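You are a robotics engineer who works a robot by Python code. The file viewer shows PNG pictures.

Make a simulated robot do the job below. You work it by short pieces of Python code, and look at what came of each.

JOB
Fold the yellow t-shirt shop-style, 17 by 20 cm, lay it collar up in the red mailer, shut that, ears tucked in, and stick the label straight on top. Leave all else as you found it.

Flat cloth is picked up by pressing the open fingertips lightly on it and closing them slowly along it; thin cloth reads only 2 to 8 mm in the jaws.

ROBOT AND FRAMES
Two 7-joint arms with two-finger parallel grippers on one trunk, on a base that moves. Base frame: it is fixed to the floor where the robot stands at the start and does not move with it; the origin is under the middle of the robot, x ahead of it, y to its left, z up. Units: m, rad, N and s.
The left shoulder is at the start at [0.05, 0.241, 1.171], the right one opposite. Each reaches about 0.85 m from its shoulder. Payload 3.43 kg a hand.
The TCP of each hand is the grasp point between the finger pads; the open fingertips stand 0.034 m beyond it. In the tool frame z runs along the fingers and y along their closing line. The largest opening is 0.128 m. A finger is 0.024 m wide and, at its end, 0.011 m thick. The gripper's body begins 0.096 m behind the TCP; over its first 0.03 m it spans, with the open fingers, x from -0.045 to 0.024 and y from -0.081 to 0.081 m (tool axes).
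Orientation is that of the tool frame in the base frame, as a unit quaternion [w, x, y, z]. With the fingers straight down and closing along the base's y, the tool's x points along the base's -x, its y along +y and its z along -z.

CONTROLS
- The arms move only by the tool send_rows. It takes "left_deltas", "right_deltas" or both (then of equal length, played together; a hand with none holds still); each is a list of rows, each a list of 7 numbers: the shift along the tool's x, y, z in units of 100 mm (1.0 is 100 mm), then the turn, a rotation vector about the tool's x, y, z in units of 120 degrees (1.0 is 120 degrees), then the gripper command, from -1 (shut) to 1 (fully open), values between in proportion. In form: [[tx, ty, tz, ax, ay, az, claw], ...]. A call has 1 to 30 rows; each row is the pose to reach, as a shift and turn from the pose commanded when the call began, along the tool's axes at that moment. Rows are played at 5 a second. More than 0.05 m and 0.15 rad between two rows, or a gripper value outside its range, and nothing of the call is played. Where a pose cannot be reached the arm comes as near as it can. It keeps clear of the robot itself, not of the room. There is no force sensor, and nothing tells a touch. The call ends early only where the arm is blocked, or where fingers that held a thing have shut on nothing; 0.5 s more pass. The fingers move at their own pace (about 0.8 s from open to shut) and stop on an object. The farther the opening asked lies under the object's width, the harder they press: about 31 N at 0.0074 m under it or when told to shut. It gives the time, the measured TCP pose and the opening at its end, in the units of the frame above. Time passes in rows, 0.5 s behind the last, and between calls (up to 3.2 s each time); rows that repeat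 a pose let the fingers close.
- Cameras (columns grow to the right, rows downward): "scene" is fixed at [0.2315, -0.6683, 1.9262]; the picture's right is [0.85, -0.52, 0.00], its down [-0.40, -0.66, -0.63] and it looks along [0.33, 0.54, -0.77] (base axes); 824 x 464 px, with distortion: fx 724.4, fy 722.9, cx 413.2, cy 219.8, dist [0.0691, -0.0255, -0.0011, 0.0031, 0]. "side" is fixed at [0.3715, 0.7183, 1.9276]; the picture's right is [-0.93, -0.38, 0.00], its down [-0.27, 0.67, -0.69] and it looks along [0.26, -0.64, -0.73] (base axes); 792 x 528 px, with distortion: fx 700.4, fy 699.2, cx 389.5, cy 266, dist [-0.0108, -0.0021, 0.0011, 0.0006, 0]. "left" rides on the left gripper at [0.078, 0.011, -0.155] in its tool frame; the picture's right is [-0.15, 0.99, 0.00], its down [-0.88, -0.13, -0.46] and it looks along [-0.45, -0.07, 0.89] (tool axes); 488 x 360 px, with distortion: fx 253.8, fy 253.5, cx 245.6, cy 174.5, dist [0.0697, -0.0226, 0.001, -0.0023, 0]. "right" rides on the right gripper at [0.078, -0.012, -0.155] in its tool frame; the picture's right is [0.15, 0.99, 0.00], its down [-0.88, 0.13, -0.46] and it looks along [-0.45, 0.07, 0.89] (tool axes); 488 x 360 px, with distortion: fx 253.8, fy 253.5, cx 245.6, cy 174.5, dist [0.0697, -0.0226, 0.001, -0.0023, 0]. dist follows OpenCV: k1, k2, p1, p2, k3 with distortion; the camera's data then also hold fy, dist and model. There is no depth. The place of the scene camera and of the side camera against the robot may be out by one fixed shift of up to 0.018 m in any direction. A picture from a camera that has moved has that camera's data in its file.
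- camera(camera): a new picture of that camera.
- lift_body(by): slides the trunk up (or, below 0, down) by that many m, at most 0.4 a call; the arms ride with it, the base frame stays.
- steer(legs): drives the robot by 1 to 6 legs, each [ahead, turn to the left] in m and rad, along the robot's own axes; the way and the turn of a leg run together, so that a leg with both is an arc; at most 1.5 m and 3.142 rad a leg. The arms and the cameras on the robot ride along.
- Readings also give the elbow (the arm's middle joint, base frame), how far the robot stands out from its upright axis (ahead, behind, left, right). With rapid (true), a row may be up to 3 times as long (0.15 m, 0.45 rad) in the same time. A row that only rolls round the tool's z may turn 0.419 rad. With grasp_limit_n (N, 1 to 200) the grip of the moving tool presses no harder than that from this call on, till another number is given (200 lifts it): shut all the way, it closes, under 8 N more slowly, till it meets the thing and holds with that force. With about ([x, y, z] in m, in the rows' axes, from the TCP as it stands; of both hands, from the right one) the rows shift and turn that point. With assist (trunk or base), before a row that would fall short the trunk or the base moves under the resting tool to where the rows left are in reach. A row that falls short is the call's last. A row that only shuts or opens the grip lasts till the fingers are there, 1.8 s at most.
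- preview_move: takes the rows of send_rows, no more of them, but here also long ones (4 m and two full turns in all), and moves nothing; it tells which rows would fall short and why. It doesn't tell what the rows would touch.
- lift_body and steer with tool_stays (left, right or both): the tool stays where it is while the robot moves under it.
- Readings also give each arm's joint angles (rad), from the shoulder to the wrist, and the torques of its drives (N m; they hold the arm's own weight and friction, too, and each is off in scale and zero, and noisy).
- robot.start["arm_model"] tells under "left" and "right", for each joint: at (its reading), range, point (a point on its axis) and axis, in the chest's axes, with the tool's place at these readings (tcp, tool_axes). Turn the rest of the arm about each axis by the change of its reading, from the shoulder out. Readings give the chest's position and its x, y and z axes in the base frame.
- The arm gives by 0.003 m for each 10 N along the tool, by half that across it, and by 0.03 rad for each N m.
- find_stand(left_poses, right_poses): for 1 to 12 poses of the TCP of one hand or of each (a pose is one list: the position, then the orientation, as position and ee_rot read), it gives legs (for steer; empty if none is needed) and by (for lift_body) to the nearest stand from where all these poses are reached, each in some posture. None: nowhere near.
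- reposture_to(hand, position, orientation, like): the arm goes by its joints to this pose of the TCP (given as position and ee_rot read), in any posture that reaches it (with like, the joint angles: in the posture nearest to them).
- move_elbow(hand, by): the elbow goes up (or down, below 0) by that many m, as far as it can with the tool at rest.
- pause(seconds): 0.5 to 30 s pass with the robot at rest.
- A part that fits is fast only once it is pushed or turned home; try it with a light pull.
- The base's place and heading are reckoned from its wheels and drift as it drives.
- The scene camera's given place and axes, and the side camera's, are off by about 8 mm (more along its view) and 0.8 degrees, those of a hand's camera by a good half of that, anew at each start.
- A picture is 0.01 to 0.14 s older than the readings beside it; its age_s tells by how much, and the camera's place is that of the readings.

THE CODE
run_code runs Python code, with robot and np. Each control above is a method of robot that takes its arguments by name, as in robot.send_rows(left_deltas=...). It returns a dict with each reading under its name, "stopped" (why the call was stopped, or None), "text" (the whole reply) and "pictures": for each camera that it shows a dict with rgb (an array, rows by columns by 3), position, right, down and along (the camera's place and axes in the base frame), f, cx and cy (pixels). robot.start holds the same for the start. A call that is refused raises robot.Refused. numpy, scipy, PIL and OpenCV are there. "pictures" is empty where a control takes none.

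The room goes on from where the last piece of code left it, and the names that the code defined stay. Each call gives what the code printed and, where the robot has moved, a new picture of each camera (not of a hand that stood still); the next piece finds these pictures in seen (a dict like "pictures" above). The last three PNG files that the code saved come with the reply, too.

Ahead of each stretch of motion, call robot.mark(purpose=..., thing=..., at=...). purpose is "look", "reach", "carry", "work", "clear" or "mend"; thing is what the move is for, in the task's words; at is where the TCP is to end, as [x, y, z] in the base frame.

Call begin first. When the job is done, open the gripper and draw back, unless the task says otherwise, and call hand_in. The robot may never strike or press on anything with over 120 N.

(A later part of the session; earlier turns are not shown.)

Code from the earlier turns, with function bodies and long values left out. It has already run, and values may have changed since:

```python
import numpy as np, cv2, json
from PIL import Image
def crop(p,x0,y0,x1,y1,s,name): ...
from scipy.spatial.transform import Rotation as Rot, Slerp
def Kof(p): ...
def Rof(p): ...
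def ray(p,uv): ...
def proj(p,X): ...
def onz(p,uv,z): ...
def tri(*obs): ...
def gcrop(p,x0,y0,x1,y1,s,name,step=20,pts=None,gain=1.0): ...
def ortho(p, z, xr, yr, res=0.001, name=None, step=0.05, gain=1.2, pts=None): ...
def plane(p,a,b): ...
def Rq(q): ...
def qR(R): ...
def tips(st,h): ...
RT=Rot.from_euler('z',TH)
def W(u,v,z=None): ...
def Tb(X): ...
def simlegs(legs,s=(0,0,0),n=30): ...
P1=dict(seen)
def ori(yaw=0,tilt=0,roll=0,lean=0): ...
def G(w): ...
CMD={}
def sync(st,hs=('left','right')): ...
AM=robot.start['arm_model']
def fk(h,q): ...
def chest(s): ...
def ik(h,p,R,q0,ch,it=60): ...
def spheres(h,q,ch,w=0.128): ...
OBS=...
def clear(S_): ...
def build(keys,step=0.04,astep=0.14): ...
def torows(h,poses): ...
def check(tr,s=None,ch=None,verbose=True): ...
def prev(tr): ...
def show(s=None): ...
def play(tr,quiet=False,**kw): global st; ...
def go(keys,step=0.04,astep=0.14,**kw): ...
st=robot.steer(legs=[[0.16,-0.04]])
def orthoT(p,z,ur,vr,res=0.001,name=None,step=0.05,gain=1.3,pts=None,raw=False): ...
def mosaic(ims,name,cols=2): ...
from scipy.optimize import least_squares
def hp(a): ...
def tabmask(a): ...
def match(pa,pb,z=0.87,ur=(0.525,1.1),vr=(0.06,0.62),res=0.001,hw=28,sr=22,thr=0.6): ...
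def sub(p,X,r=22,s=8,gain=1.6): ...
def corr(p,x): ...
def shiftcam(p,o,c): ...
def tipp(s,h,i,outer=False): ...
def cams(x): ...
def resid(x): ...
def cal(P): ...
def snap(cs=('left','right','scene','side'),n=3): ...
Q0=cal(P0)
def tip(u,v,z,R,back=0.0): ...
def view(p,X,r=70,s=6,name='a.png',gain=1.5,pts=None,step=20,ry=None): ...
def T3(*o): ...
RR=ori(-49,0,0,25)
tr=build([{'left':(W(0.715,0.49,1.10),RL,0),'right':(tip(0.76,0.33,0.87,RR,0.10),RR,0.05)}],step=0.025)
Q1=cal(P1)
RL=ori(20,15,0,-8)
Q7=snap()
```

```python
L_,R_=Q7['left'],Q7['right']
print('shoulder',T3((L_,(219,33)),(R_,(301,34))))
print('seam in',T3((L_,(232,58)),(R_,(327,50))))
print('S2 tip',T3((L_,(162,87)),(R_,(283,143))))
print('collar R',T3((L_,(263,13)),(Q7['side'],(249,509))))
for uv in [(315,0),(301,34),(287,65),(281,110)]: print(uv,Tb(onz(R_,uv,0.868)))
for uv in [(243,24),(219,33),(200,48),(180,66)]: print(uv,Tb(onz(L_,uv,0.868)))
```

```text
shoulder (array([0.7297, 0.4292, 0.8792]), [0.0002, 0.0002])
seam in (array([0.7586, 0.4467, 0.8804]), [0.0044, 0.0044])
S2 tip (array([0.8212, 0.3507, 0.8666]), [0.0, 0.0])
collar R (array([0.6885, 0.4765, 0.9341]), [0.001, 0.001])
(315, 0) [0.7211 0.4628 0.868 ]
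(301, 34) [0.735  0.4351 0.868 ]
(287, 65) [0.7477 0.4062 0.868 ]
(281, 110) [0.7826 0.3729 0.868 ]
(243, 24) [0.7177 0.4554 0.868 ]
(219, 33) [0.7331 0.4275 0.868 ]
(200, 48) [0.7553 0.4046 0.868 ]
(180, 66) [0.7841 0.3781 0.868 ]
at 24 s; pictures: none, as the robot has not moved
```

```python
RR=ori(-53,0,0,38)
c=np.array([0.730,0.429])+0.021*np.array([0.8,0.6])
k=[{'right':(tip(*c,0.883,RR,0.035),RR,0.04)},{'right':(tip(*c,0.882,RR),RR,0.04),'step':0.015},{'right':(tip(*c,0.875,RR),RR,0.0),'n':6}]
tr=build(k,step=0.03); check(tr)
robot.mark(purpose='reach',thing='shoulder of the yellow t-shirt',at=tip(*c,0.875,RR).tolist())
play(tr)
Q8=snap(('left','right'),2)
view(Q8['right'],CMD['right'][0],130,4,'b.png',ry=110,gain=1.7)
```

```text
right n 14 ikerr 0.0000 {} q [ 1.62 -0.08 -1.89  1.58 -2.2   0.98 -0.26] elbowT [0.617 0.056 1.181]
arm-arm (0.092, 3)
left T [0.7501 0.4844 1.095 ] err [ 0.0001 -0.0006  0.    ] rot 0.006 w 0.0084 elbowT [0.516 0.718 1.211] q [ 1.73  0.87 -1.29  1.82 -1.58  1.73 -1.87]
right T [0.7309 0.4294 0.902 ] err [0.0008 0.0004 0.0002] rot 0.002 w 0.0022 elbowT [0.617 0.056 1.179] q [ 1.61 -0.08 -1.88  1.58 -2.2   0.98 -0.26]
t 27.4 chestT [0.258 0.251 1.172] stopped None
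at 28 s; pictures: scene, right, side, b.png
```

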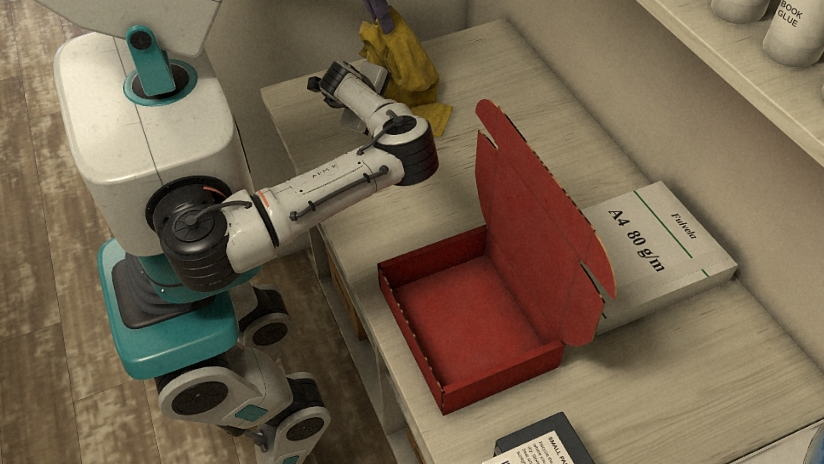

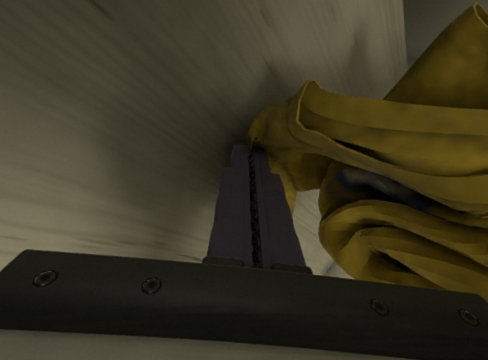

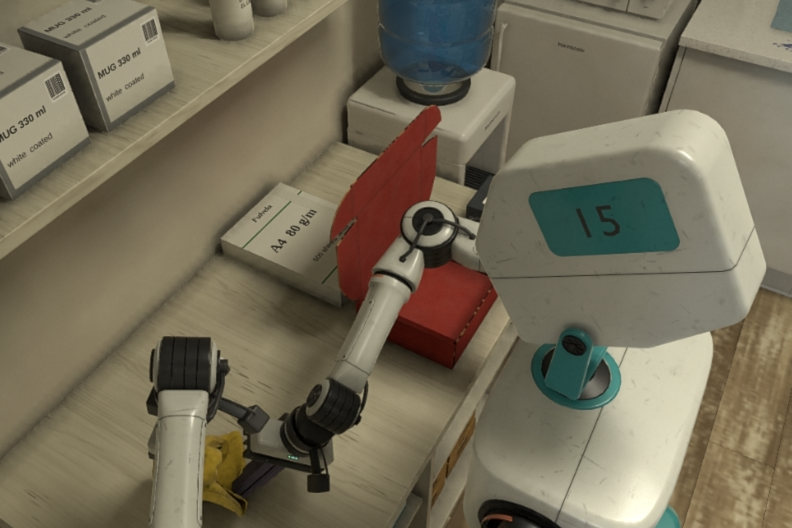

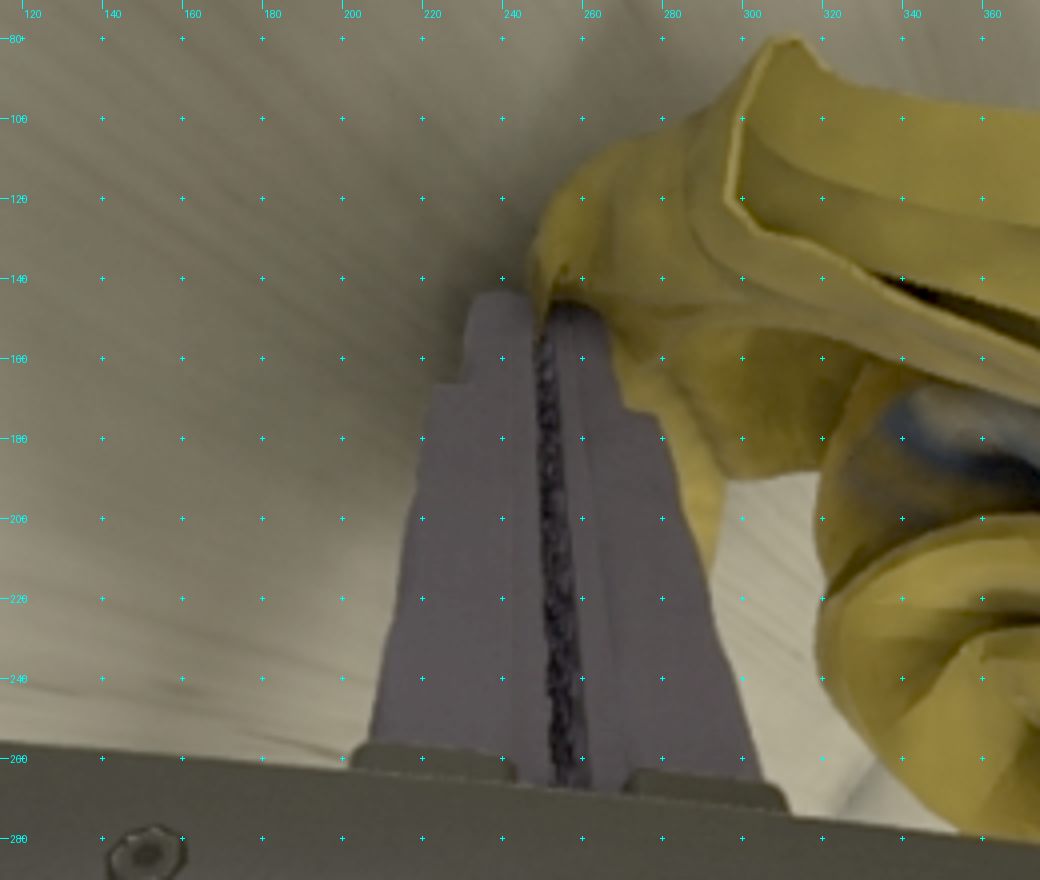

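```python
RR2=ori(-80,0,0,30); RL2=ori(15,0,0,0)
k=[{'right':(tip(0.735,0.42,0.90,RR),RR,0),'left':(None,None,0)},
   {'right':(tip(0.67,0.275,0.91,RR2),ori(-75,0,0,32),0),'left':(W(0.76,0.51,1.0),ori(17,5,0,-3),0)},
   {'right':(tip(0.66,0.245,0.89,RR2),RR2,0),'left':(W(0.765,0.515,0.94),RL2,0)}]
tr=build(k,step=0.025); check(tr)
robot.mark(purpose='work',thing='yellow t-shirt: spread the shoulder line',at=tip(0.66,0.245,0.89,RR2).tolist())
play(tr)
Q9=snap()
```

```text
left n 12 ikerr 0.0000 {'wall': (0.059, 3)} q [ 1.5   0.81 -1.45  1.58 -1.62  1.64 -2.13] elbowT [0.533 0.705 1.157]
right n 12 ikerr 0.0002 {} q [ 1.71  0.27 -1.86  2.22 -2.13  1.42  0.31] elbowT [ 0.611 -0.054  1.209]
arm-arm (0.106, 2)
left T [0.7633 0.5104 0.9392] err [-0.0017 -0.0046 -0.0008] rot 0.018 w 0.0076 elbowT [0.534 0.704 1.153] q [ 1.48  0.81 -1.43  1.57 -1.62  1.65 -2.13]
right T [0.6451 0.2448 0.9205] err [0.0018 0.0027 0.0011] rot 0.013 w 0.002 elbowT [ 0.611 -0.055  1.209] q [ 1.72  0.28 -1.86  2.22 -2.14  1.41  0.3 ]
t 30.6 chestT [0.258 0.251 1.17 ] stopped None
at 32 s; pictures: scene, right, left, side
```

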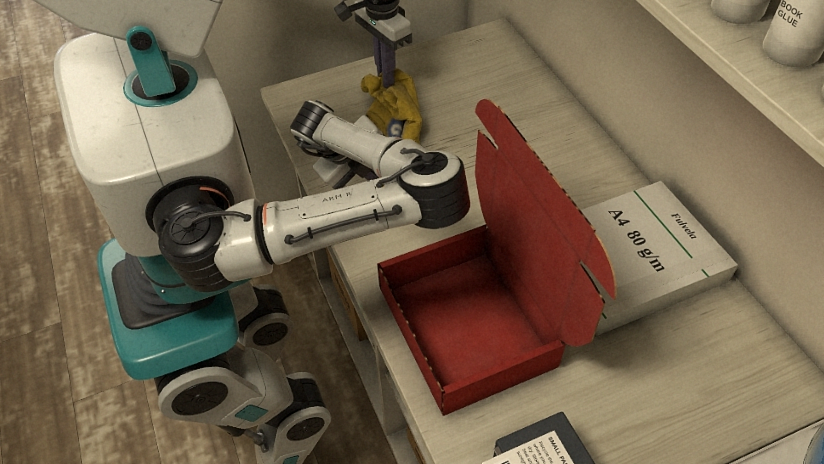

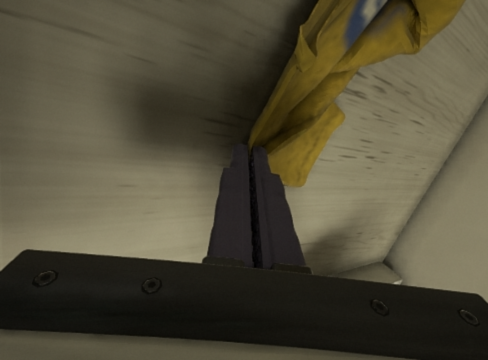

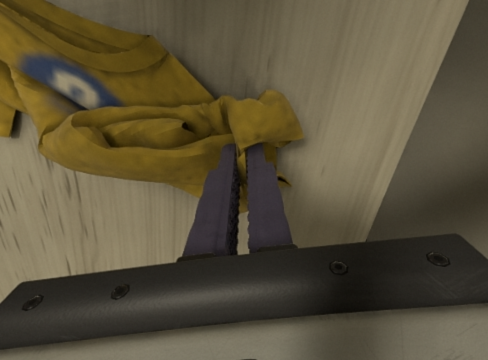

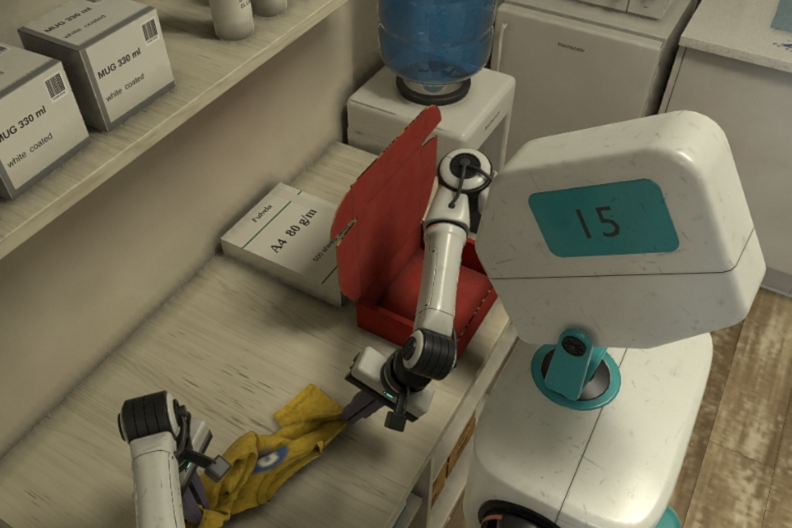

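```python
gcrop(Q9['left'],0,0,330,230,4,'a.png',gain=1.7)
gcrop(Q9['side'],170,370,370,528,5,'b.png',gain=1.5)
print(st['left_joint torques'],st['right_joint torques'])
```

```text
[15.38, 4.85, 4.0, -1.43, -2.83, 0.77, 0.05] [12.89, 2.69, 3.64, 0.61, 1.09, 2.04, -0.22]
at 32 s; pictures: a.png, b.png
```

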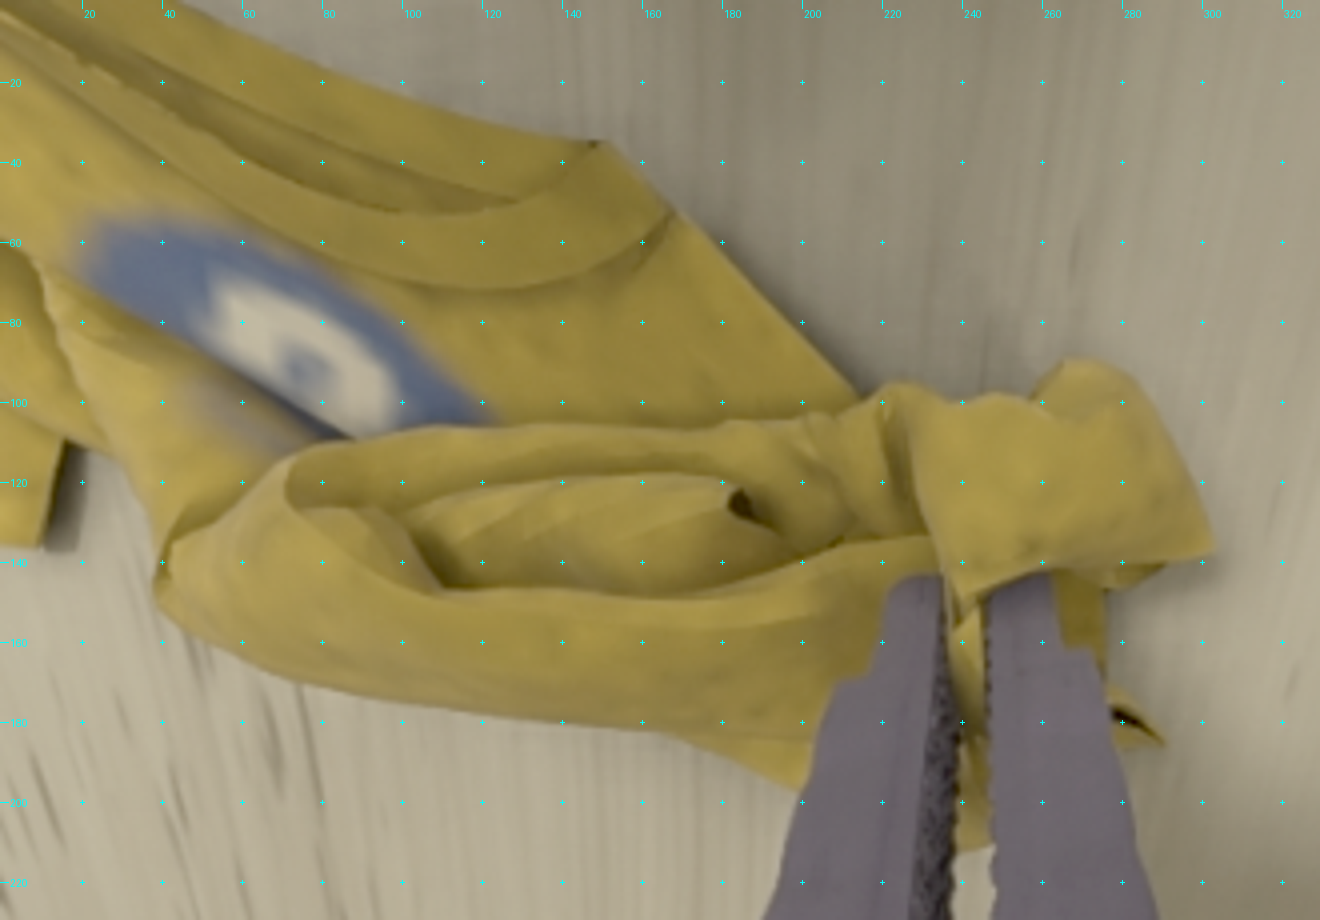

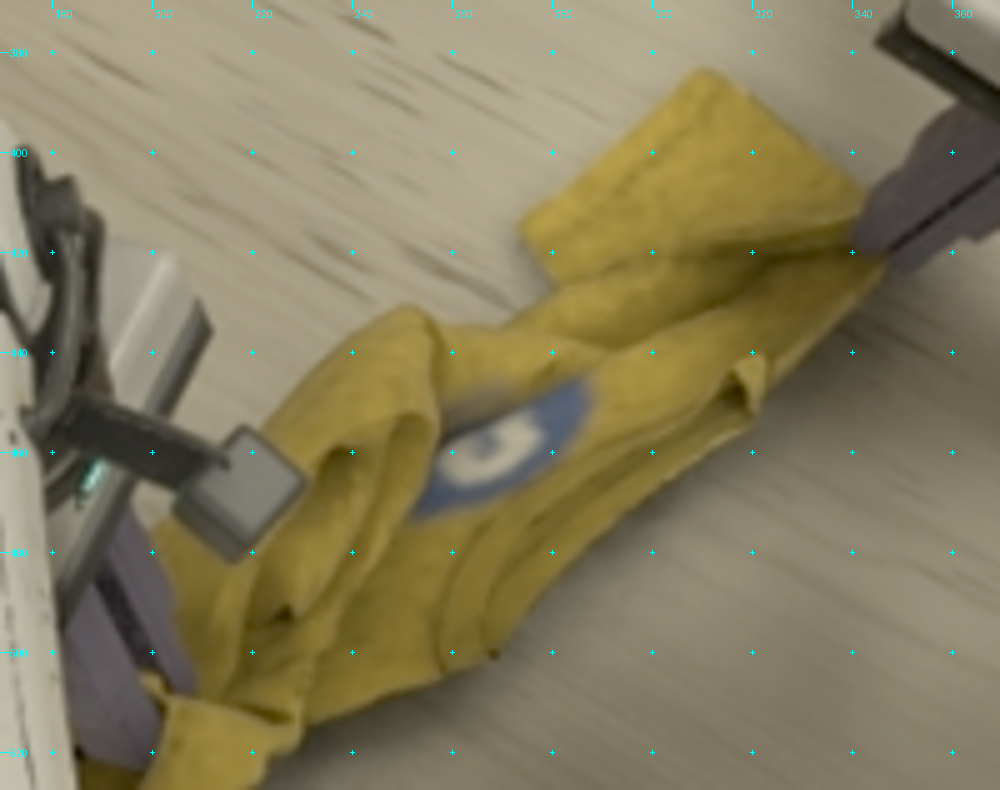

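```python
L_,D_=Q9['left'],Q9['side']
print('collar L',T3((L_,(150,35)),(D_,(269,501))))
print('rib end',T3((L_,(168,53)),(D_,(259,504))))
print('seam end',T3((L_,(214,99)),(D_,(231,514))))
print('pleat',T3((L_,(184,125)),(D_,(227,492))))
print('collar R',T3((Q9['right'],(302,25)),(D_,(322,441))))
for uv in [(222,96),(270,90),(302,137)]: print(uv,Tb(onz(L_,uv,0.90)))
for uv in [(310,383),(274,415),(282,427)]: print(uv,Tb(onz(D_,uv,0.865)))
```

```text
collar L (array([0.6879, 0.437 , 0.8873]), [0.0003, 0.0003])
rib end (array([0.6973, 0.4496, 0.8903]), [0.0004, 0.0004])
seam end (array([0.7245, 0.4836, 0.8913]), [0.0, 0.0])
pleat (array([0.7371, 0.4684, 0.925 ]), [0.0001, 0.0001])
collar R (array([0.6494, 0.3335, 0.9312]), [0.0084, 0.0084])
(222, 96) [0.7201 0.4902 0.9   ]
(270, 90) [0.7121 0.5241 0.9   ]
(302, 137) [0.7438 0.5541 0.9   ]
(310, 383) [0.7664 0.2117 0.865 ]
(274, 415) [0.7835 0.298  0.865 ]
(282, 427) [0.7574 0.3104 0.865 ]
at 32 s; pictures: none, as the robot has not moved
```

```python
RR2=ori(-80,0,0,30); RL3=ori(50,0,0,-25)
k=[{'right':(tip(0.665,0.215,0.885,RR2),RR2,0),'left':(W(0.785,0.465,0.925),None,0),'n':3},
   {'left':(W(0.79,0.465,0.925),None,0.045),'n':4},
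   {'left':(W(0.795,0.475,0.975),ori(22,0,0,-4),0.045)},
   {'left':(tip(0.75,0.44,0.875,RL3,0.09),RL3,0.045)}]
tr=build(k,step=0.025); check(tr)
robot.mark(purpose='reach',thing='second shoulder of the yellow t-shirt',at=tip(0.75,0.44,0.875,RL3).tolist())
play(tr)
Q10=snap()
gcrop(Q10['left'],80,0,400,230,4,'a.png',gain=1.7)
gcrop(Q10['side'],170,370,370,528,5,'b.png',gain=1.5)
```

```text
left n 15 ikerr 0.0000 {'wall': (0.011, 14)} q [ 1.41  1.15 -1.27  2.13 -1.66  1.31 -1.3 ] elbowT [0.447 0.769 1.153]
right n 15 ikerr 0.0000 {} q [ 1.72  0.38 -1.9   2.28 -2.17  1.38  0.27] elbowT [ 0.602 -0.087  1.208]
arm-arm (0.136, 14)
left T [0.7095 0.4738 0.9875] err [-0.0003  0.0001  0.0001] rot 0.003 w 0.0448 elbowT [0.446 0.769 1.154] q [ 1.41  1.16 -1.28  2.13 -1.66  1.3  -1.3 ]
right T [0.6488 0.2119 0.9145] err [ 0.0005 -0.0002  0.0001] rot 0.005 w 0.002 elbowT [ 0.603 -0.087  1.208] q [ 1.72  0.38 -1.9   2.27 -2.17  1.38  0.26]
t 35.3 chestT [0.258 0.251 1.171] stopped None
at 35 s; pictures: scene, right, left, side, a.png, b.png
```

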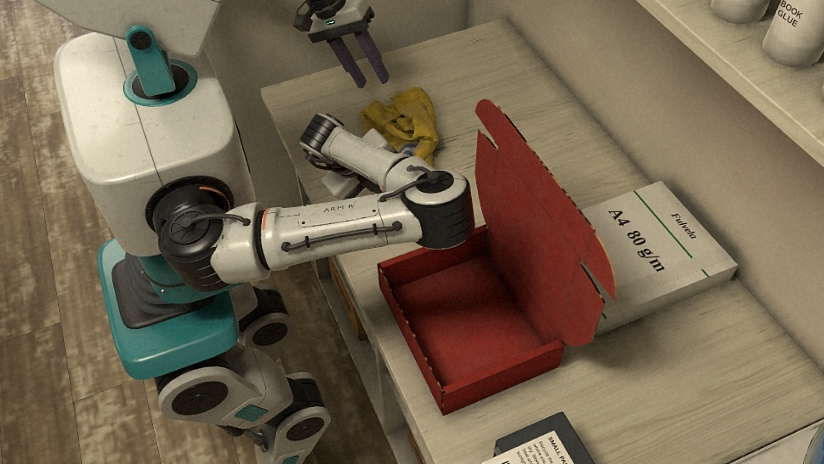

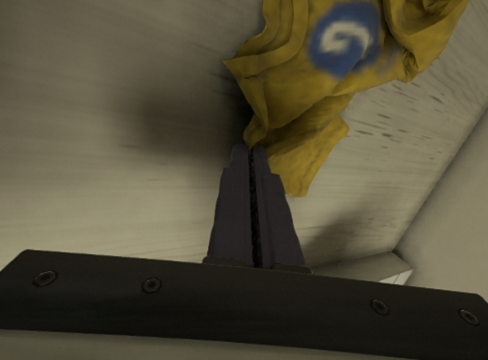

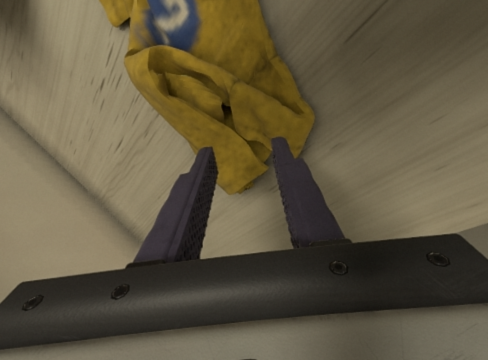

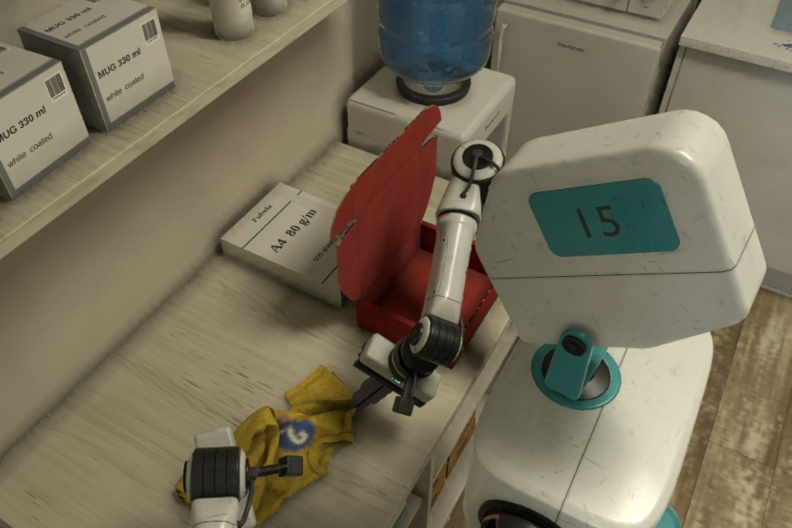

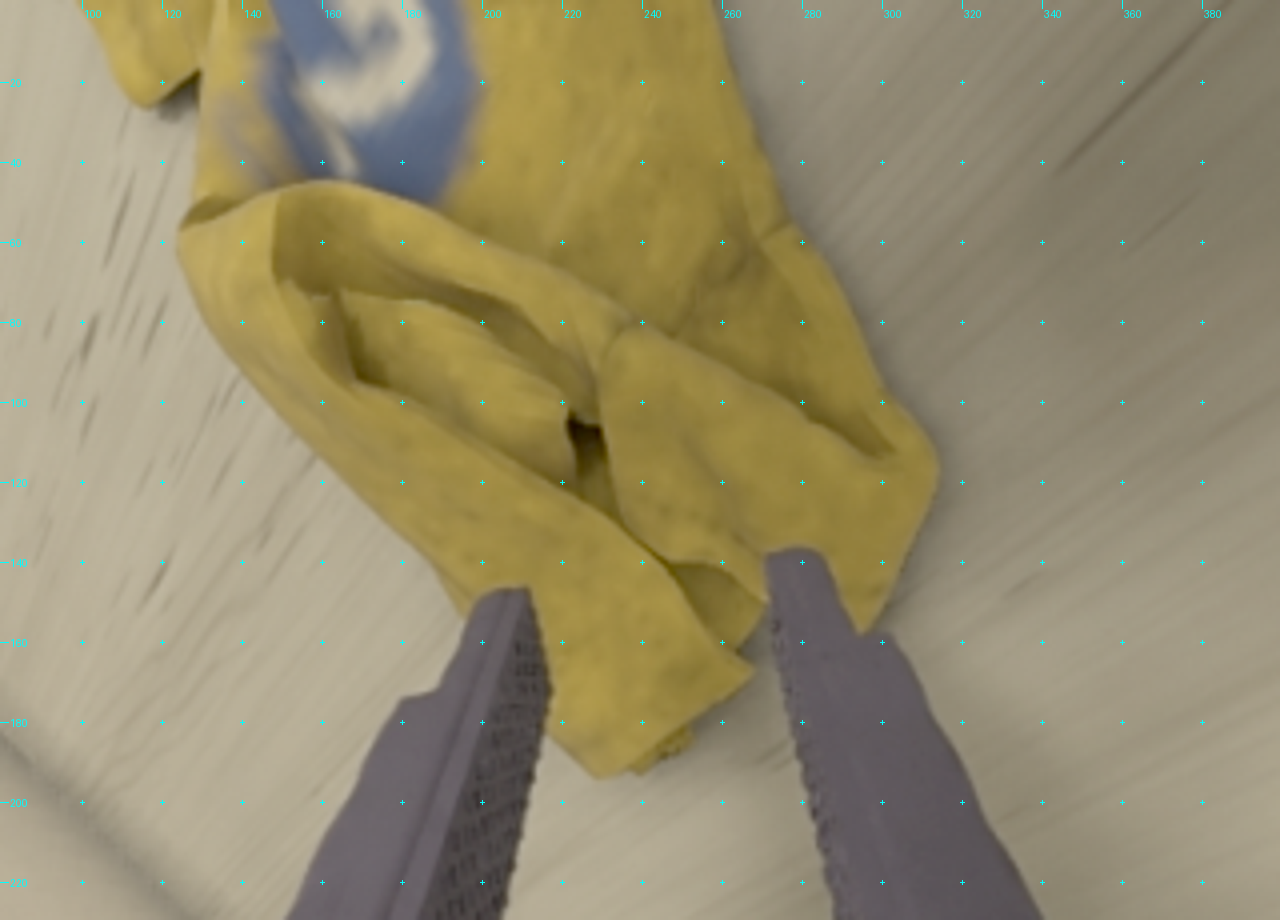

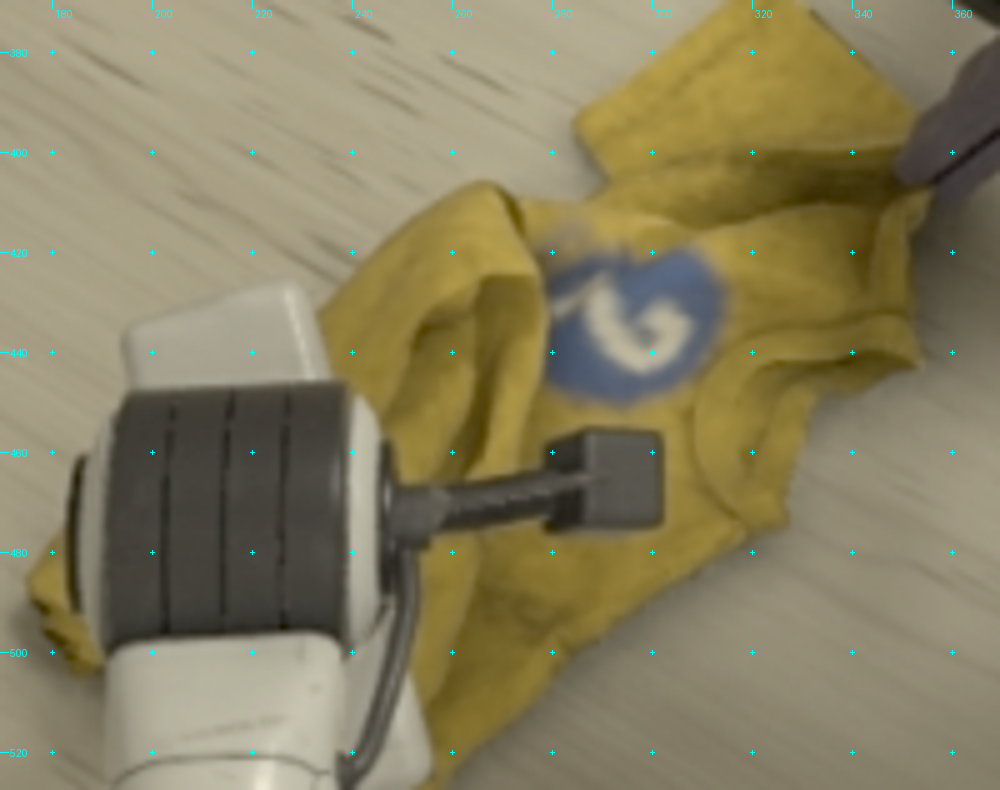

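```python
L_,D_=Q10['left'],Q10['side']
print('shoulder',T3((L_,(277,55)),(D_,(283,500))))
for uv in [(257,0),(268,35),(277,55),(291,75),(300,97),(250,80)]: print(uv,Tb(onz(L_,uv,0.868)))
for uv in [(327,474),(318,478),(300,489),(283,500),(260,523)]: print(uv,Tb(onz(D_,uv,0.868)))
_check=check
def check(tr,s=None,ch=None,verbose=True,mind=0.012,skip=()):
    s=s or st; ch=ch or chest(s); SS={}; ok=True
    for h in ('left','right'):
        q=np.array(s[h+'_joint angles'])
        if h not in tr: SS[h]=[spheres(h,q,ch)]; continue
        worst={};emax=0;SS[h]=[]
        for i,(p,R,w) in enumerate(tr[h]):
            q,e=ik(h,p,R,q,ch); emax=max(emax,e); S_=spheres(h,q,ch); SS[h].append(S_)
            for k,v in clear(S_).items():
                if k not in skip and v<worst.get(k,(9,))[0]: worst[k]=(round(float(v),3),i)
        if emax>0.004 or min(v[0] for v in worst.values())<mind: ok=False
        if verbose: print(h,'n',len(tr[h]),'ikerr %.4f'%emax,{k:v for k,v in worst.items() if v[0]<0.05},'q',q.round(2),'elbowT',Tb(S_[5,:3]).round(3))
    n=max(len(SS['left']),len(SS['right'])); dm=(9,0)
    for i in range(n):
        a=SS['left'][min(i,len(SS['left'])-1)];b=SS['right'][min(i,len(SS['right'])-1)]
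        d=(np.linalg.norm(a[:,None,:3]-b[None,:,:3],axis=2)-a[:,None,3]-b[None,:,3]).min()
        if d<dm[0]: dm=(round(float(d),3),i)
    if dm[0]<0.005: ok=False
    if verbose: print('arm-arm',dm,'OK' if ok else 'NOT OK')
    return ok
for ln in (-25,-20):
    R_=ori(58,0,0,ln); check(build([{'left':(tip(0.715,0.42,0.865,R_),R_,0.04)}]))
```

```text
shoulder (array([0.6778, 0.4179, 0.867 ]), [0.0001, 0.0001])
(257, 0) [0.66   0.3749 0.868 ]
(268, 35) [0.672  0.4005 0.868 ]
(277, 55) [0.6776 0.4182 0.868 ]
(291, 75) [0.68   0.4403 0.868 ]
(300, 97) [0.6874 0.4611 0.868 ]
(250, 80) [0.7136 0.4132 0.868 ]
(327, 474) [0.6409 0.3464 0.868 ]
(318, 478) [0.6498 0.3595 0.868 ]
(300, 489) [0.6644 0.3896 0.868 ]
(283, 500) [0.6773 0.4182 0.868 ]
(260, 523) [0.6863 0.4665 0.868 ]
left n 3 ikerr 0.0000 {'wall': (0.017, 0)} q [ 1.25  1.01 -1.42  2.18 -2.04  1.2  -0.93] elbowT [0.477 0.746 1.117]
arm-arm (0.061, 2) OK
left n 3 ikerr 0.0000 {'wall': (0.02, 0)} q [ 1.29  0.95 -1.43  2.11 -1.95  1.29 -0.96] elbowT [0.495 0.734 1.119]
arm-arm (0.059, 2) OK
at 35 s; pictures: none, as the robot has not moved
```

```python
RL4=ori(71,0,0,0)
c=np.array([0.678,0.418])+0.014*np.array([0.94,-0.33])
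k=[{'left':(tip(*c,0.885,RL4),RL4,0.045)},{'left':(tip(*c,0.859,RL4),RL4,0.045),'n':3}]
tr=build(k,step=0.03)
if check(tr):
    robot.mark(purpose='reach',thing='second shoulder of the yellow t-shirt',at=tip(*c,0.859,RL4).tolist())
    play(tr); print(st['left_joint torques'])
    Qa=snap(('left',),1)
    go([{'left':(None,None,0.0),'n':8}]); print(st['left_joint torques'])
    Qb=snap(('left',),1)
    view(Qa['left'],W(*c,0.86),80,4,'a.png',gain=1.8); view(Qb['left'],W(*c,0.86),80,4,'b.png',gain=1.8)
    mosaic([Image.open('a.png'),Image.open('b.png')],'a.png'); import os; os.remove('b.png')
```

```text
left n 8 ikerr 0.0001 {'wall': (0.025, 0)} q [ 1.38  0.7  -1.47  1.87 -1.72  1.59 -0.75] elbowT [0.55  0.679 1.125]
arm-arm (0.062, 7) OK
left T [0.691  0.4121 0.8986] err [-0.0001 -0.0013  0.0056] rot 0.009 w 0.0446 elbowT [0.551 0.68  1.13 ] q [ 1.4   0.7  -1.48  1.88 -1.71  1.59 -0.75]
right T [0.6481 0.2118 0.915 ] err [-0.0002 -0.0002  0.0006] rot 0.005 w 0.002 elbowT [ 0.603 -0.087  1.208] q [ 1.72  0.38 -1.9   2.27 -2.17  1.38  0.26]
t 37.2 chestT [0.257 0.25  1.171] stopped None
[9.19, 0.73, 1.53, 0.86, -0.05, -0.22, -0.03]
left T [0.6929 0.4115 0.8987] err [ 0.0018 -0.0019  0.0057] rot 0.011 w 0.0052 elbowT [0.552 0.679 1.13 ] q [ 1.4   0.7  -1.48  1.87 -1.71  1.59 -0.74]
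right T [0.6485 0.2116 0.9147] err [ 0.0003 -0.0005  0.0003] rot 0.005 w 0.002 elbowT [ 0.603 -0.087  1.208] q [ 1.72  0.38 -1.9   2.27 -2.17  1.38  0.26]
t 45.2 chestT [0.258 0.25  1.171] stopped None
[8.07, 0.81, 0.58, 1.19, 0.57, 0.51, -0.02]
at 45 s; pictures: scene, left, side, a.png
```

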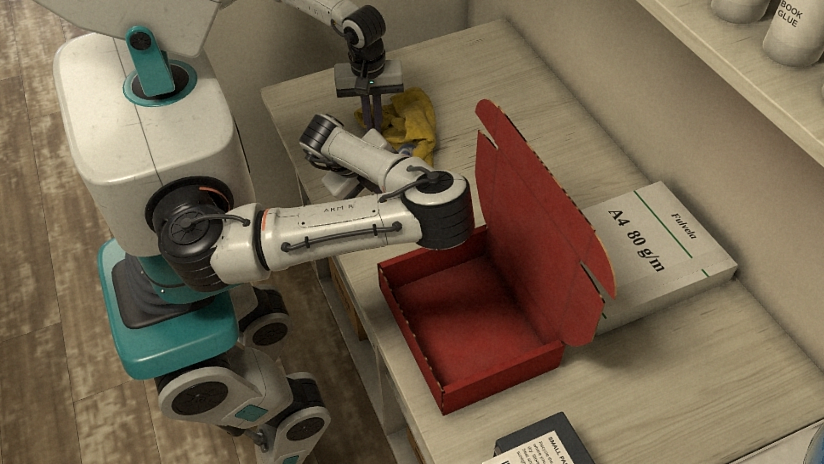

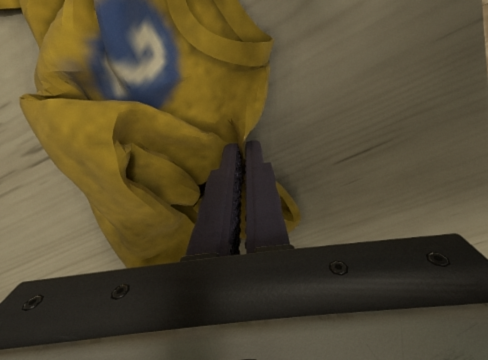

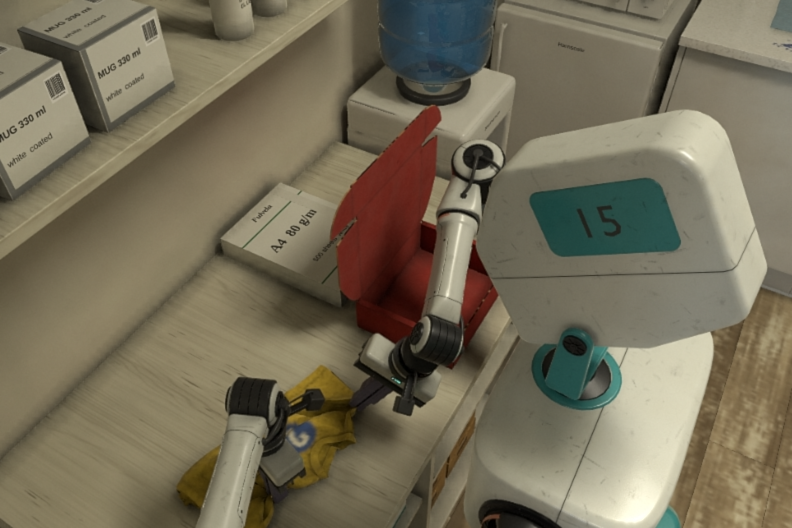

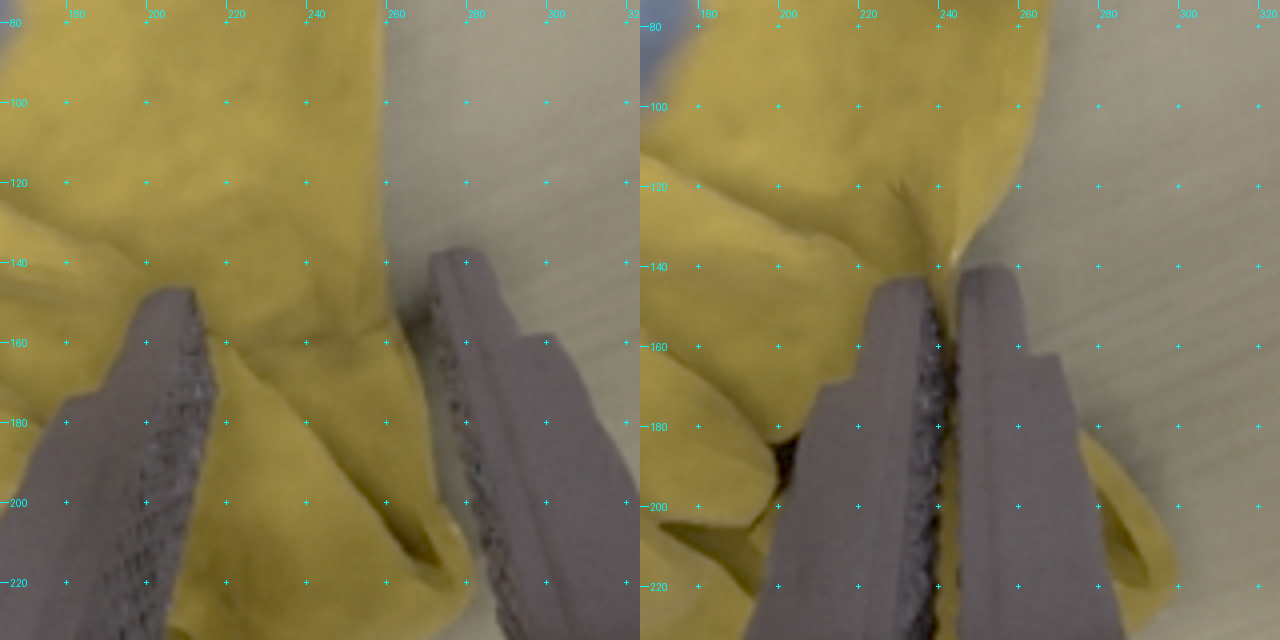

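```python
def rod(a,t):
    K=np.array([[0,-a[2],a[1]],[a[2],0,-a[0]],[-a[1],a[0],0]]); return np.eye(3)+np.sin(t)*K+(1-np.cos(t))*K@K
AMn={h:(np.array(m['point']),np.array(m['axis'])/np.linalg.norm(m['axis'],axis=1,keepdims=True),np.array(m['at']),np.array(m['tcp']),np.array(m['tool_axes']).T) for h,m in AM.items()}
def fk(h,q):
    Pt,Ax,at,tc,ta=AMn[h]; R=np.eye(3); t=np.zeros(3); P=np.empty((7,3));A=np.empty((7,3))
    for i in range(7):
        p=R@Pt[i]+t; a=R@Ax[i]; P[i]=p;A[i]=a; Ri=rod(a,q[i]-at[i]); R=Ri@R; t=Ri@(t-p)+p
    return R@tc+t,R@ta,P,A
RTm=RT.as_matrix()
def boxd(X,r,lo,hi):
    lo=np.array(lo);hi=np.array(hi); e=np.maximum(lo-X,X-hi)
    return np.linalg.norm(np.maximum(0,e),axis=1)+np.minimum(e.max(1),0)-r
SELF=[((-0.15,-0.155,-0.5),(0.14,0.155,0.1)),((-0.13,-0.16,0.17),(0.16,0.16,0.45))]
def optpose(tg,q0,ch=None,wrot=0.02,wq=0.004,marg=0.03,skip=(),mself=0.02,free_q=False):
    """tg: {hand:(tip in T frame, nominal Rotation)}; returns {hand:(tcp,R)}, q"""
    ch=ch or chest(st); c,C=ch; hs=list(tg)
    def f(x):
        r=[];SS={}
        for j,h in enumerate(hs):
            q=x[7*j:7*j+7]; p,M,P,A=fk(h,q); M=C@M; p=C@p+c
            r+=list((RTm.T@(p+0.034*M[:,2])-tg[h][0])*3)
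            wr=tg[h][2] if len(tg[h])>2 else wrot
            r+=list(np.array(wr)*Rot.from_matrix(tg[h][1].as_matrix().T@M).as_rotvec()); r+=list(wq*(q-q0[h]))
            rg=np.array(AM[h]['range']); r+=list(0.2*np.maximum(0,np.maximum(rg[:,0]+.15-q,q-rg[:,1]+.15)))
            r.append(0.2*max(0,0.45-q[3]))
            S_=spheres(h,q,ch); SS[h]=S_; X=S_[:,:3]@RTm
            for k,(lo,hi) in OBS.items():
                if k not in skip: r+=list(np.maximum(0,marg-boxd(X,S_[:,3],lo,hi)))
            Xl=(S_[3:,:3]-c)@C
            for lo,hi in SELF: r+=list(np.maximum(0,mself-boxd(Xl,S_[3:,3],lo,hi)))
        for h in ('left','right'):
            if h not in SS: SS[h]=spheres(h,q0[h],ch)
        a,b=SS['left'][3:],SS['right'][3:]
        r+=list(np.maximum(0,mself-(np.linalg.norm(a[:,None,:3]-b[None,:,:3],axis=2)-a[:,None,3]-b[None,:,3])).ravel())
        return np.array(r)
    s=least_squares(f,np.concatenate([q0[h] for h in hs]),max_nfev=40)
    out={};q=dict(q0)
    for j,h in enumerate(hs):
        q[h]=s.x[7*j:7*j+7]; p,M,P,A=fk(h,q[h]); R=Rot.from_matrix(C@M); out[h]=(tip(*tg[h][0],R),R)
    return out,q,s.cost
def desc(h,R,q,ch=None):
    ch=ch or chest(st); S_=spheres(h,q,ch)
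    return '%s z%s y%s q%s el%s %s'%(h[0],Tb(R.apply([0,0,1])).round(2),Tb(R.apply([0,1,0])).round(2),np.round(q,2),Tb(S_[5,:3]).round(2),{k:round(float(v),3) for k,v in clear(S_).items() if v<0.028})
def qnow(): return {h:np.array(st[h+'_joint angles']) for h in ('left','right')}
import time; t0=time.time()
print('SIDEWAYS'); q=qnow()
for cu,cv,z,a in ((0.69,0.36,1.08,-15),(0.72,0.48,1.25,-50),(0.74,0.61,1.27,-90),(0.74,0.42,1.1,-90),(0.74,0.2,0.88,-90)):
    d=0.122*np.array([-np.sin(np.radians(a)),np.cos(np.radians(a)),0]); m=np.array([cu,cv,z])
    o,q,cst=optpose({'left':(m+d,ori(90+a)),'right':(m-d,ori(-90+a))},q)
    print(m,'%.5f'%cst); [print('  ',desc(h,o[h][1],q[h])) for h in o]
print('LENGTHWISE'); q=qnow()
for cu,cv,z,a in ((0.69,0.35,1.08,0),(0.68,0.36,1.27,0),(0.55,0.36,1.26,0),(0.75,0.36,1.1,0),(0.94,0.36,0.88,0)):
    d=0.122*np.array([0,1,0]); m=np.array([cu,cv,z])
    o,q,cst=optpose({'left':(m+d,ori(90+a)),'right':(m-d,ori(-90+a))},q)
    print(m,'%.5f'%cst); [print('  ',desc(h,o[h][1],q[h])) for h in o]
print(time.time()-t0)
```

```text
SIDEWAYS
[0.69 0.36 1.08] 0.00002
   l z[ 0.04 -0.02 -1.  ] y[-0.97  0.25 -0.04] q[ 1.9   0.78 -1.45  1.66 -1.32  1.86 -0.9 ] el[0.53 0.7  1.25] {}
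   r z[ 0.05  0.03 -1.  ] y[ 0.96 -0.26  0.05] q[ 1.91  0.27 -1.4   1.66 -1.26  1.76  0.15] el[ 0.59 -0.05  1.28] {}
[0.72 0.48 1.25] 0.00006
   l z[ 0.22 -0.   -0.98] y[-0.66  0.74 -0.15] q[ 2.35  0.54 -1.88  0.9  -1.19  1.86 -2.06] el[0.51 0.64 1.36] {}
   r z[ 0.08  0.31 -0.95] y[ 0.67 -0.72 -0.18] q[ 2.2  -0.11 -1.22  1.08 -1.12  1.74  0.7 ] el[0.55 0.06 1.36] {}
[0.74 0.61 1.27] 0.00026
   l z[ 0.34  0.06 -0.94] y[-0.16  0.99  0.01] q[ 2.29  0.48 -1.81  0.65 -1.38  1.81 -2.85] el[0.52 0.62 1.36] {}
   r z[ 0.04  0.85 -0.53] y[ 0.06 -0.53 -0.85] q[ 1.97 -0.26 -1.19  1.15 -1.33  0.95  1.5 ] el[0.58 0.11 1.29] {}
[0.74 0.42 1.1 ] 0.00003
   l z[ 0.24 -0.08 -0.97] y[ 0.06  1.   -0.07] q[ 2.05  0.47 -1.77  1.18 -1.27  1.52 -2.51] el[0.56 0.62 1.3 ] {}
   r z[ 0.12  0.12 -0.98] y[-0.02 -0.99 -0.13] q[ 2.03 -0.2  -1.41  1.32 -1.27  1.62  1.62] el[0.58 0.09 1.31] {}
[0.74 0.2  0.88] 0.00002
   l z[ 0.06 -0.11 -0.99] y[ 0.02  0.99 -0.11] q[ 1.6  -0.21 -1.82  0.51 -1.29  1.35 -2.46] el[0.61 0.41 1.17] {}
   r z[ 0.07 -0.02 -1.  ] y[-0.01 -1.    0.02] q[ 1.74  0.38 -1.81  2.05 -1.58  1.37  1.67] el[ 0.6  -0.09  1.22] {}
LENGTHWISE
[0.69 0.35 1.08] 0.00002
   l z[ 0.03 -0.02 -1.  ] y[-1.    0.01 -0.03] q[ 1.92  0.82 -1.44  1.77 -1.26  1.86 -0.57] el[0.52 0.71 1.25] {}
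   r z[ 0.07  0.02 -1.  ] y[ 1.   -0.02  0.07] q[ 1.88  0.29 -1.39  1.59 -1.32  1.79 -0.19] el[ 0.6  -0.06  1.27] {}
[0.68 0.36 1.27] 0.00003
   l z[ 0.14 -0.05 -0.99] y[-0.99 -0.02 -0.14] q[ 2.67  0.63 -2.02  1.37 -0.83  1.86 -0.87] el[0.43 0.66 1.4 ] {}
   r z[ 0.11  0.1  -0.99] y[ 0.99 -0.02  0.11] q[ 2.42  0.16 -1.62  1.1  -0.88  1.86 -0.48] el[ 0.52 -0.02  1.4 ] {}
[0.55 0.36 1.26] 0.00002
   l z[ 0.15 -0.23 -0.96] y[-0.99 -0.01 -0.15] q[ 2.82  1.   -1.84  1.82 -0.66  1.86 -0.58] el[0.37 0.74 1.34] {}
   r z[-0. -0. -1.] y[ 1.    0.01 -0.  ] q[ 2.57  0.21 -1.61  1.42 -0.6   1.86 -0.24] el[ 0.47 -0.03  1.43] {}
[0.75 0.36 1.1 ] 0.00001
   l z[ 0.05 -0.01 -1.  ] y[-1.   -0.02 -0.05] q[ 2.42  0.61 -2.22  1.5  -0.92  1.5  -0.9 ] el[0.49 0.66 1.36] {}
   r z[ 0.02  0.01 -1.  ] y[ 1.   -0.01  0.01] q[ 2.18  0.12 -1.88  1.17 -0.94  1.6  -0.57] el[ 0.57 -0.01  1.34] {}
[0.94 0.36 0.88] 0.00008
   l z[ 0.14 -0.05 -0.99] y[-0.99 -0.04 -0.14] q[ 1.7   0.23 -2.22  0.58 -0.96  1.21 -1.3 ] el[0.61 0.55 1.2 ] {}
   r z[ 0.39 -0.2  -0.9 ] y[0.92 0.06 0.39] q[ 1.63 -0.26 -2.09  0.54 -1.53  1.22 -0.72] el[0.6  0.11 1.18] {}
3.513704776763916
at 45 s; pictures: none, as the robot has not moved
```

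```python
def pair(cu,cv,z,half,RLh,RRh,a=0,w=0.0,**kw):
    d=half*np.array([-np.sin(np.radians(a)),np.cos(np.radians(a))])
    return dict({'left':(tip(cu+d[0],cv+d[1],z,RLh),RLh,w),'right':(tip(cu-d[0],cv-d[1],z,RRh),RRh,w)},**kw)
k=[{'left':(tip(0.69,0.417,0.89,RL4),RL4,0),'right':(tip(0.666,0.214,0.90,RR2),RR2,0),'n':2},
   pair(0.68,0.335,0.98,0.116,ori(78,0,0,-3),ori(-82,0,0,18),a=-3),
   pair(0.68,0.35,1.12,0.12,ori(85,0,0,-10),ori(-85,0,0,12)),
   pair(0.66,0.355,1.28,0.12,ori(88,0,0,-18),ori(-88,6,0,18))]
tr=build(k,step=0.035)
ok=check(tr); prev(tr)
if ok:
    robot.mark(purpose='work',thing='yellow t-shirt: hang it from both shoulders',at=tr['left'][-1][0].tolist())
    play(tr); Q11=snap()
```

```text
left n 15 ikerr 0.0002 {} q [ 2.46  0.75 -1.5   1.6  -1.1   1.99 -0.64] elbowT [0.456 0.689 1.359]
right n 15 ikerr 0.0001 {} q [ 2.41  0.11 -1.42  1.26 -1.15  1.99 -0.37] elbowT [ 0.515 -0.004  1.404]
arm-arm (-0.004, 14) NOT OK
preview: every row is in reach
at 45 s; pictures: scene, side
```

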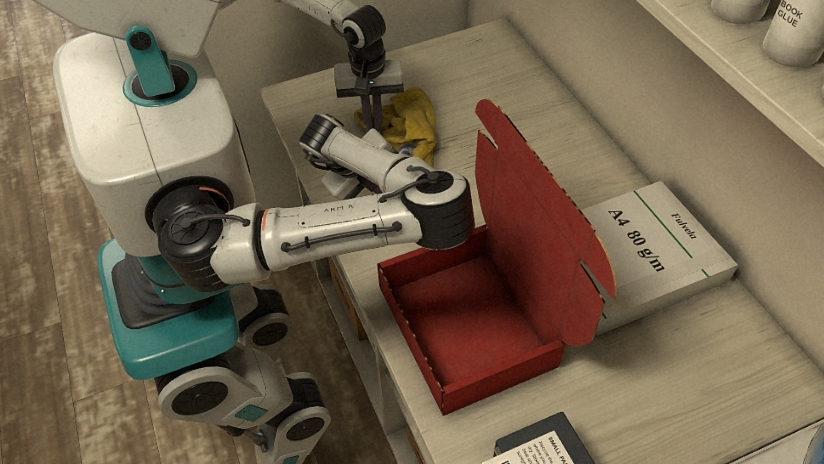

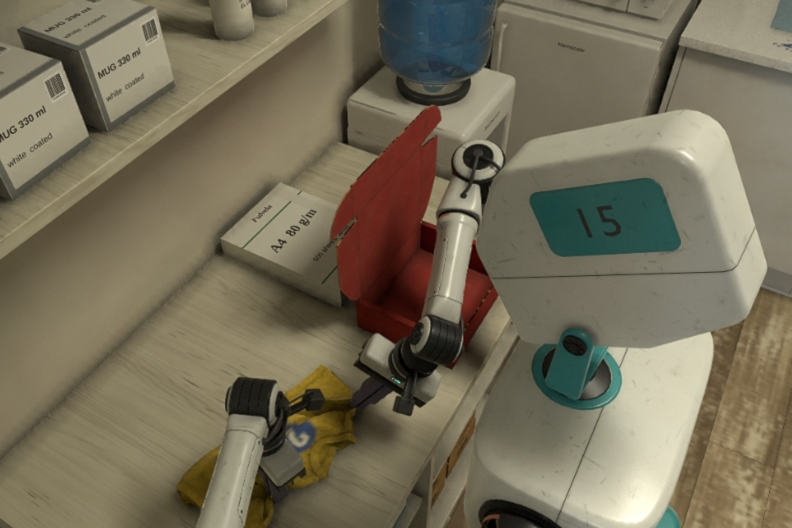

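```python
k=[{'left':(tip(0.69,0.417,0.89,RL4),RL4,0),'right':(tip(0.666,0.214,0.90,RR2),RR2,0),'n':2},
   pair(0.68,0.335,0.98,0.116,ori(78,-3,0,-3),ori(-82,-4,0,18),a=-3),
   pair(0.68,0.35,1.12,0.12,ori(85,-6,0,-12),ori(-85,-8,0,14)),
   pair(0.67,0.355,1.28,0.12,ori(88,-8,0,-20),ori(-88,-12,0,20))]
tr=build(k,step=0.035)
if check(tr):
    robot.mark(purpose='work',thing='yellow t-shirt: hang it from both shoulders',at=tr['left'][-1][0].tolist())
    play(tr); Q11=snap()
```

```text
left n 15 ikerr 0.0002 {} q [ 2.29  0.81 -1.28  1.61 -1.16  1.99 -0.6 ] elbowT [0.472 0.705 1.325]
right n 15 ikerr 0.0001 {} q [ 2.31  0.34 -1.32  1.47 -1.15  1.77 -0.25] elbowT [ 0.526 -0.075  1.377]
arm-arm (0.053, 3) OK
left T [0.658  0.4791 1.3113] err [-0.0005 -0.0008 -0.0003] rot 0.003 w 0.0032 elbowT [0.444 0.708 1.347] q [ 2.47  0.83 -1.53  1.61 -1.06  1.87 -0.65]
right T [0.6589 0.2283 1.3111] err [ 0.0003  0.0003 -0.0002] rot 0.004 w 0.002 elbowT [ 0.529 -0.074  1.375] q [ 2.3   0.34 -1.3   1.47 -1.16  1.79 -0.25]
t 48.7 chestT [0.258 0.251 1.171] stopped None
at 51 s; pictures: scene, right, left, side
```

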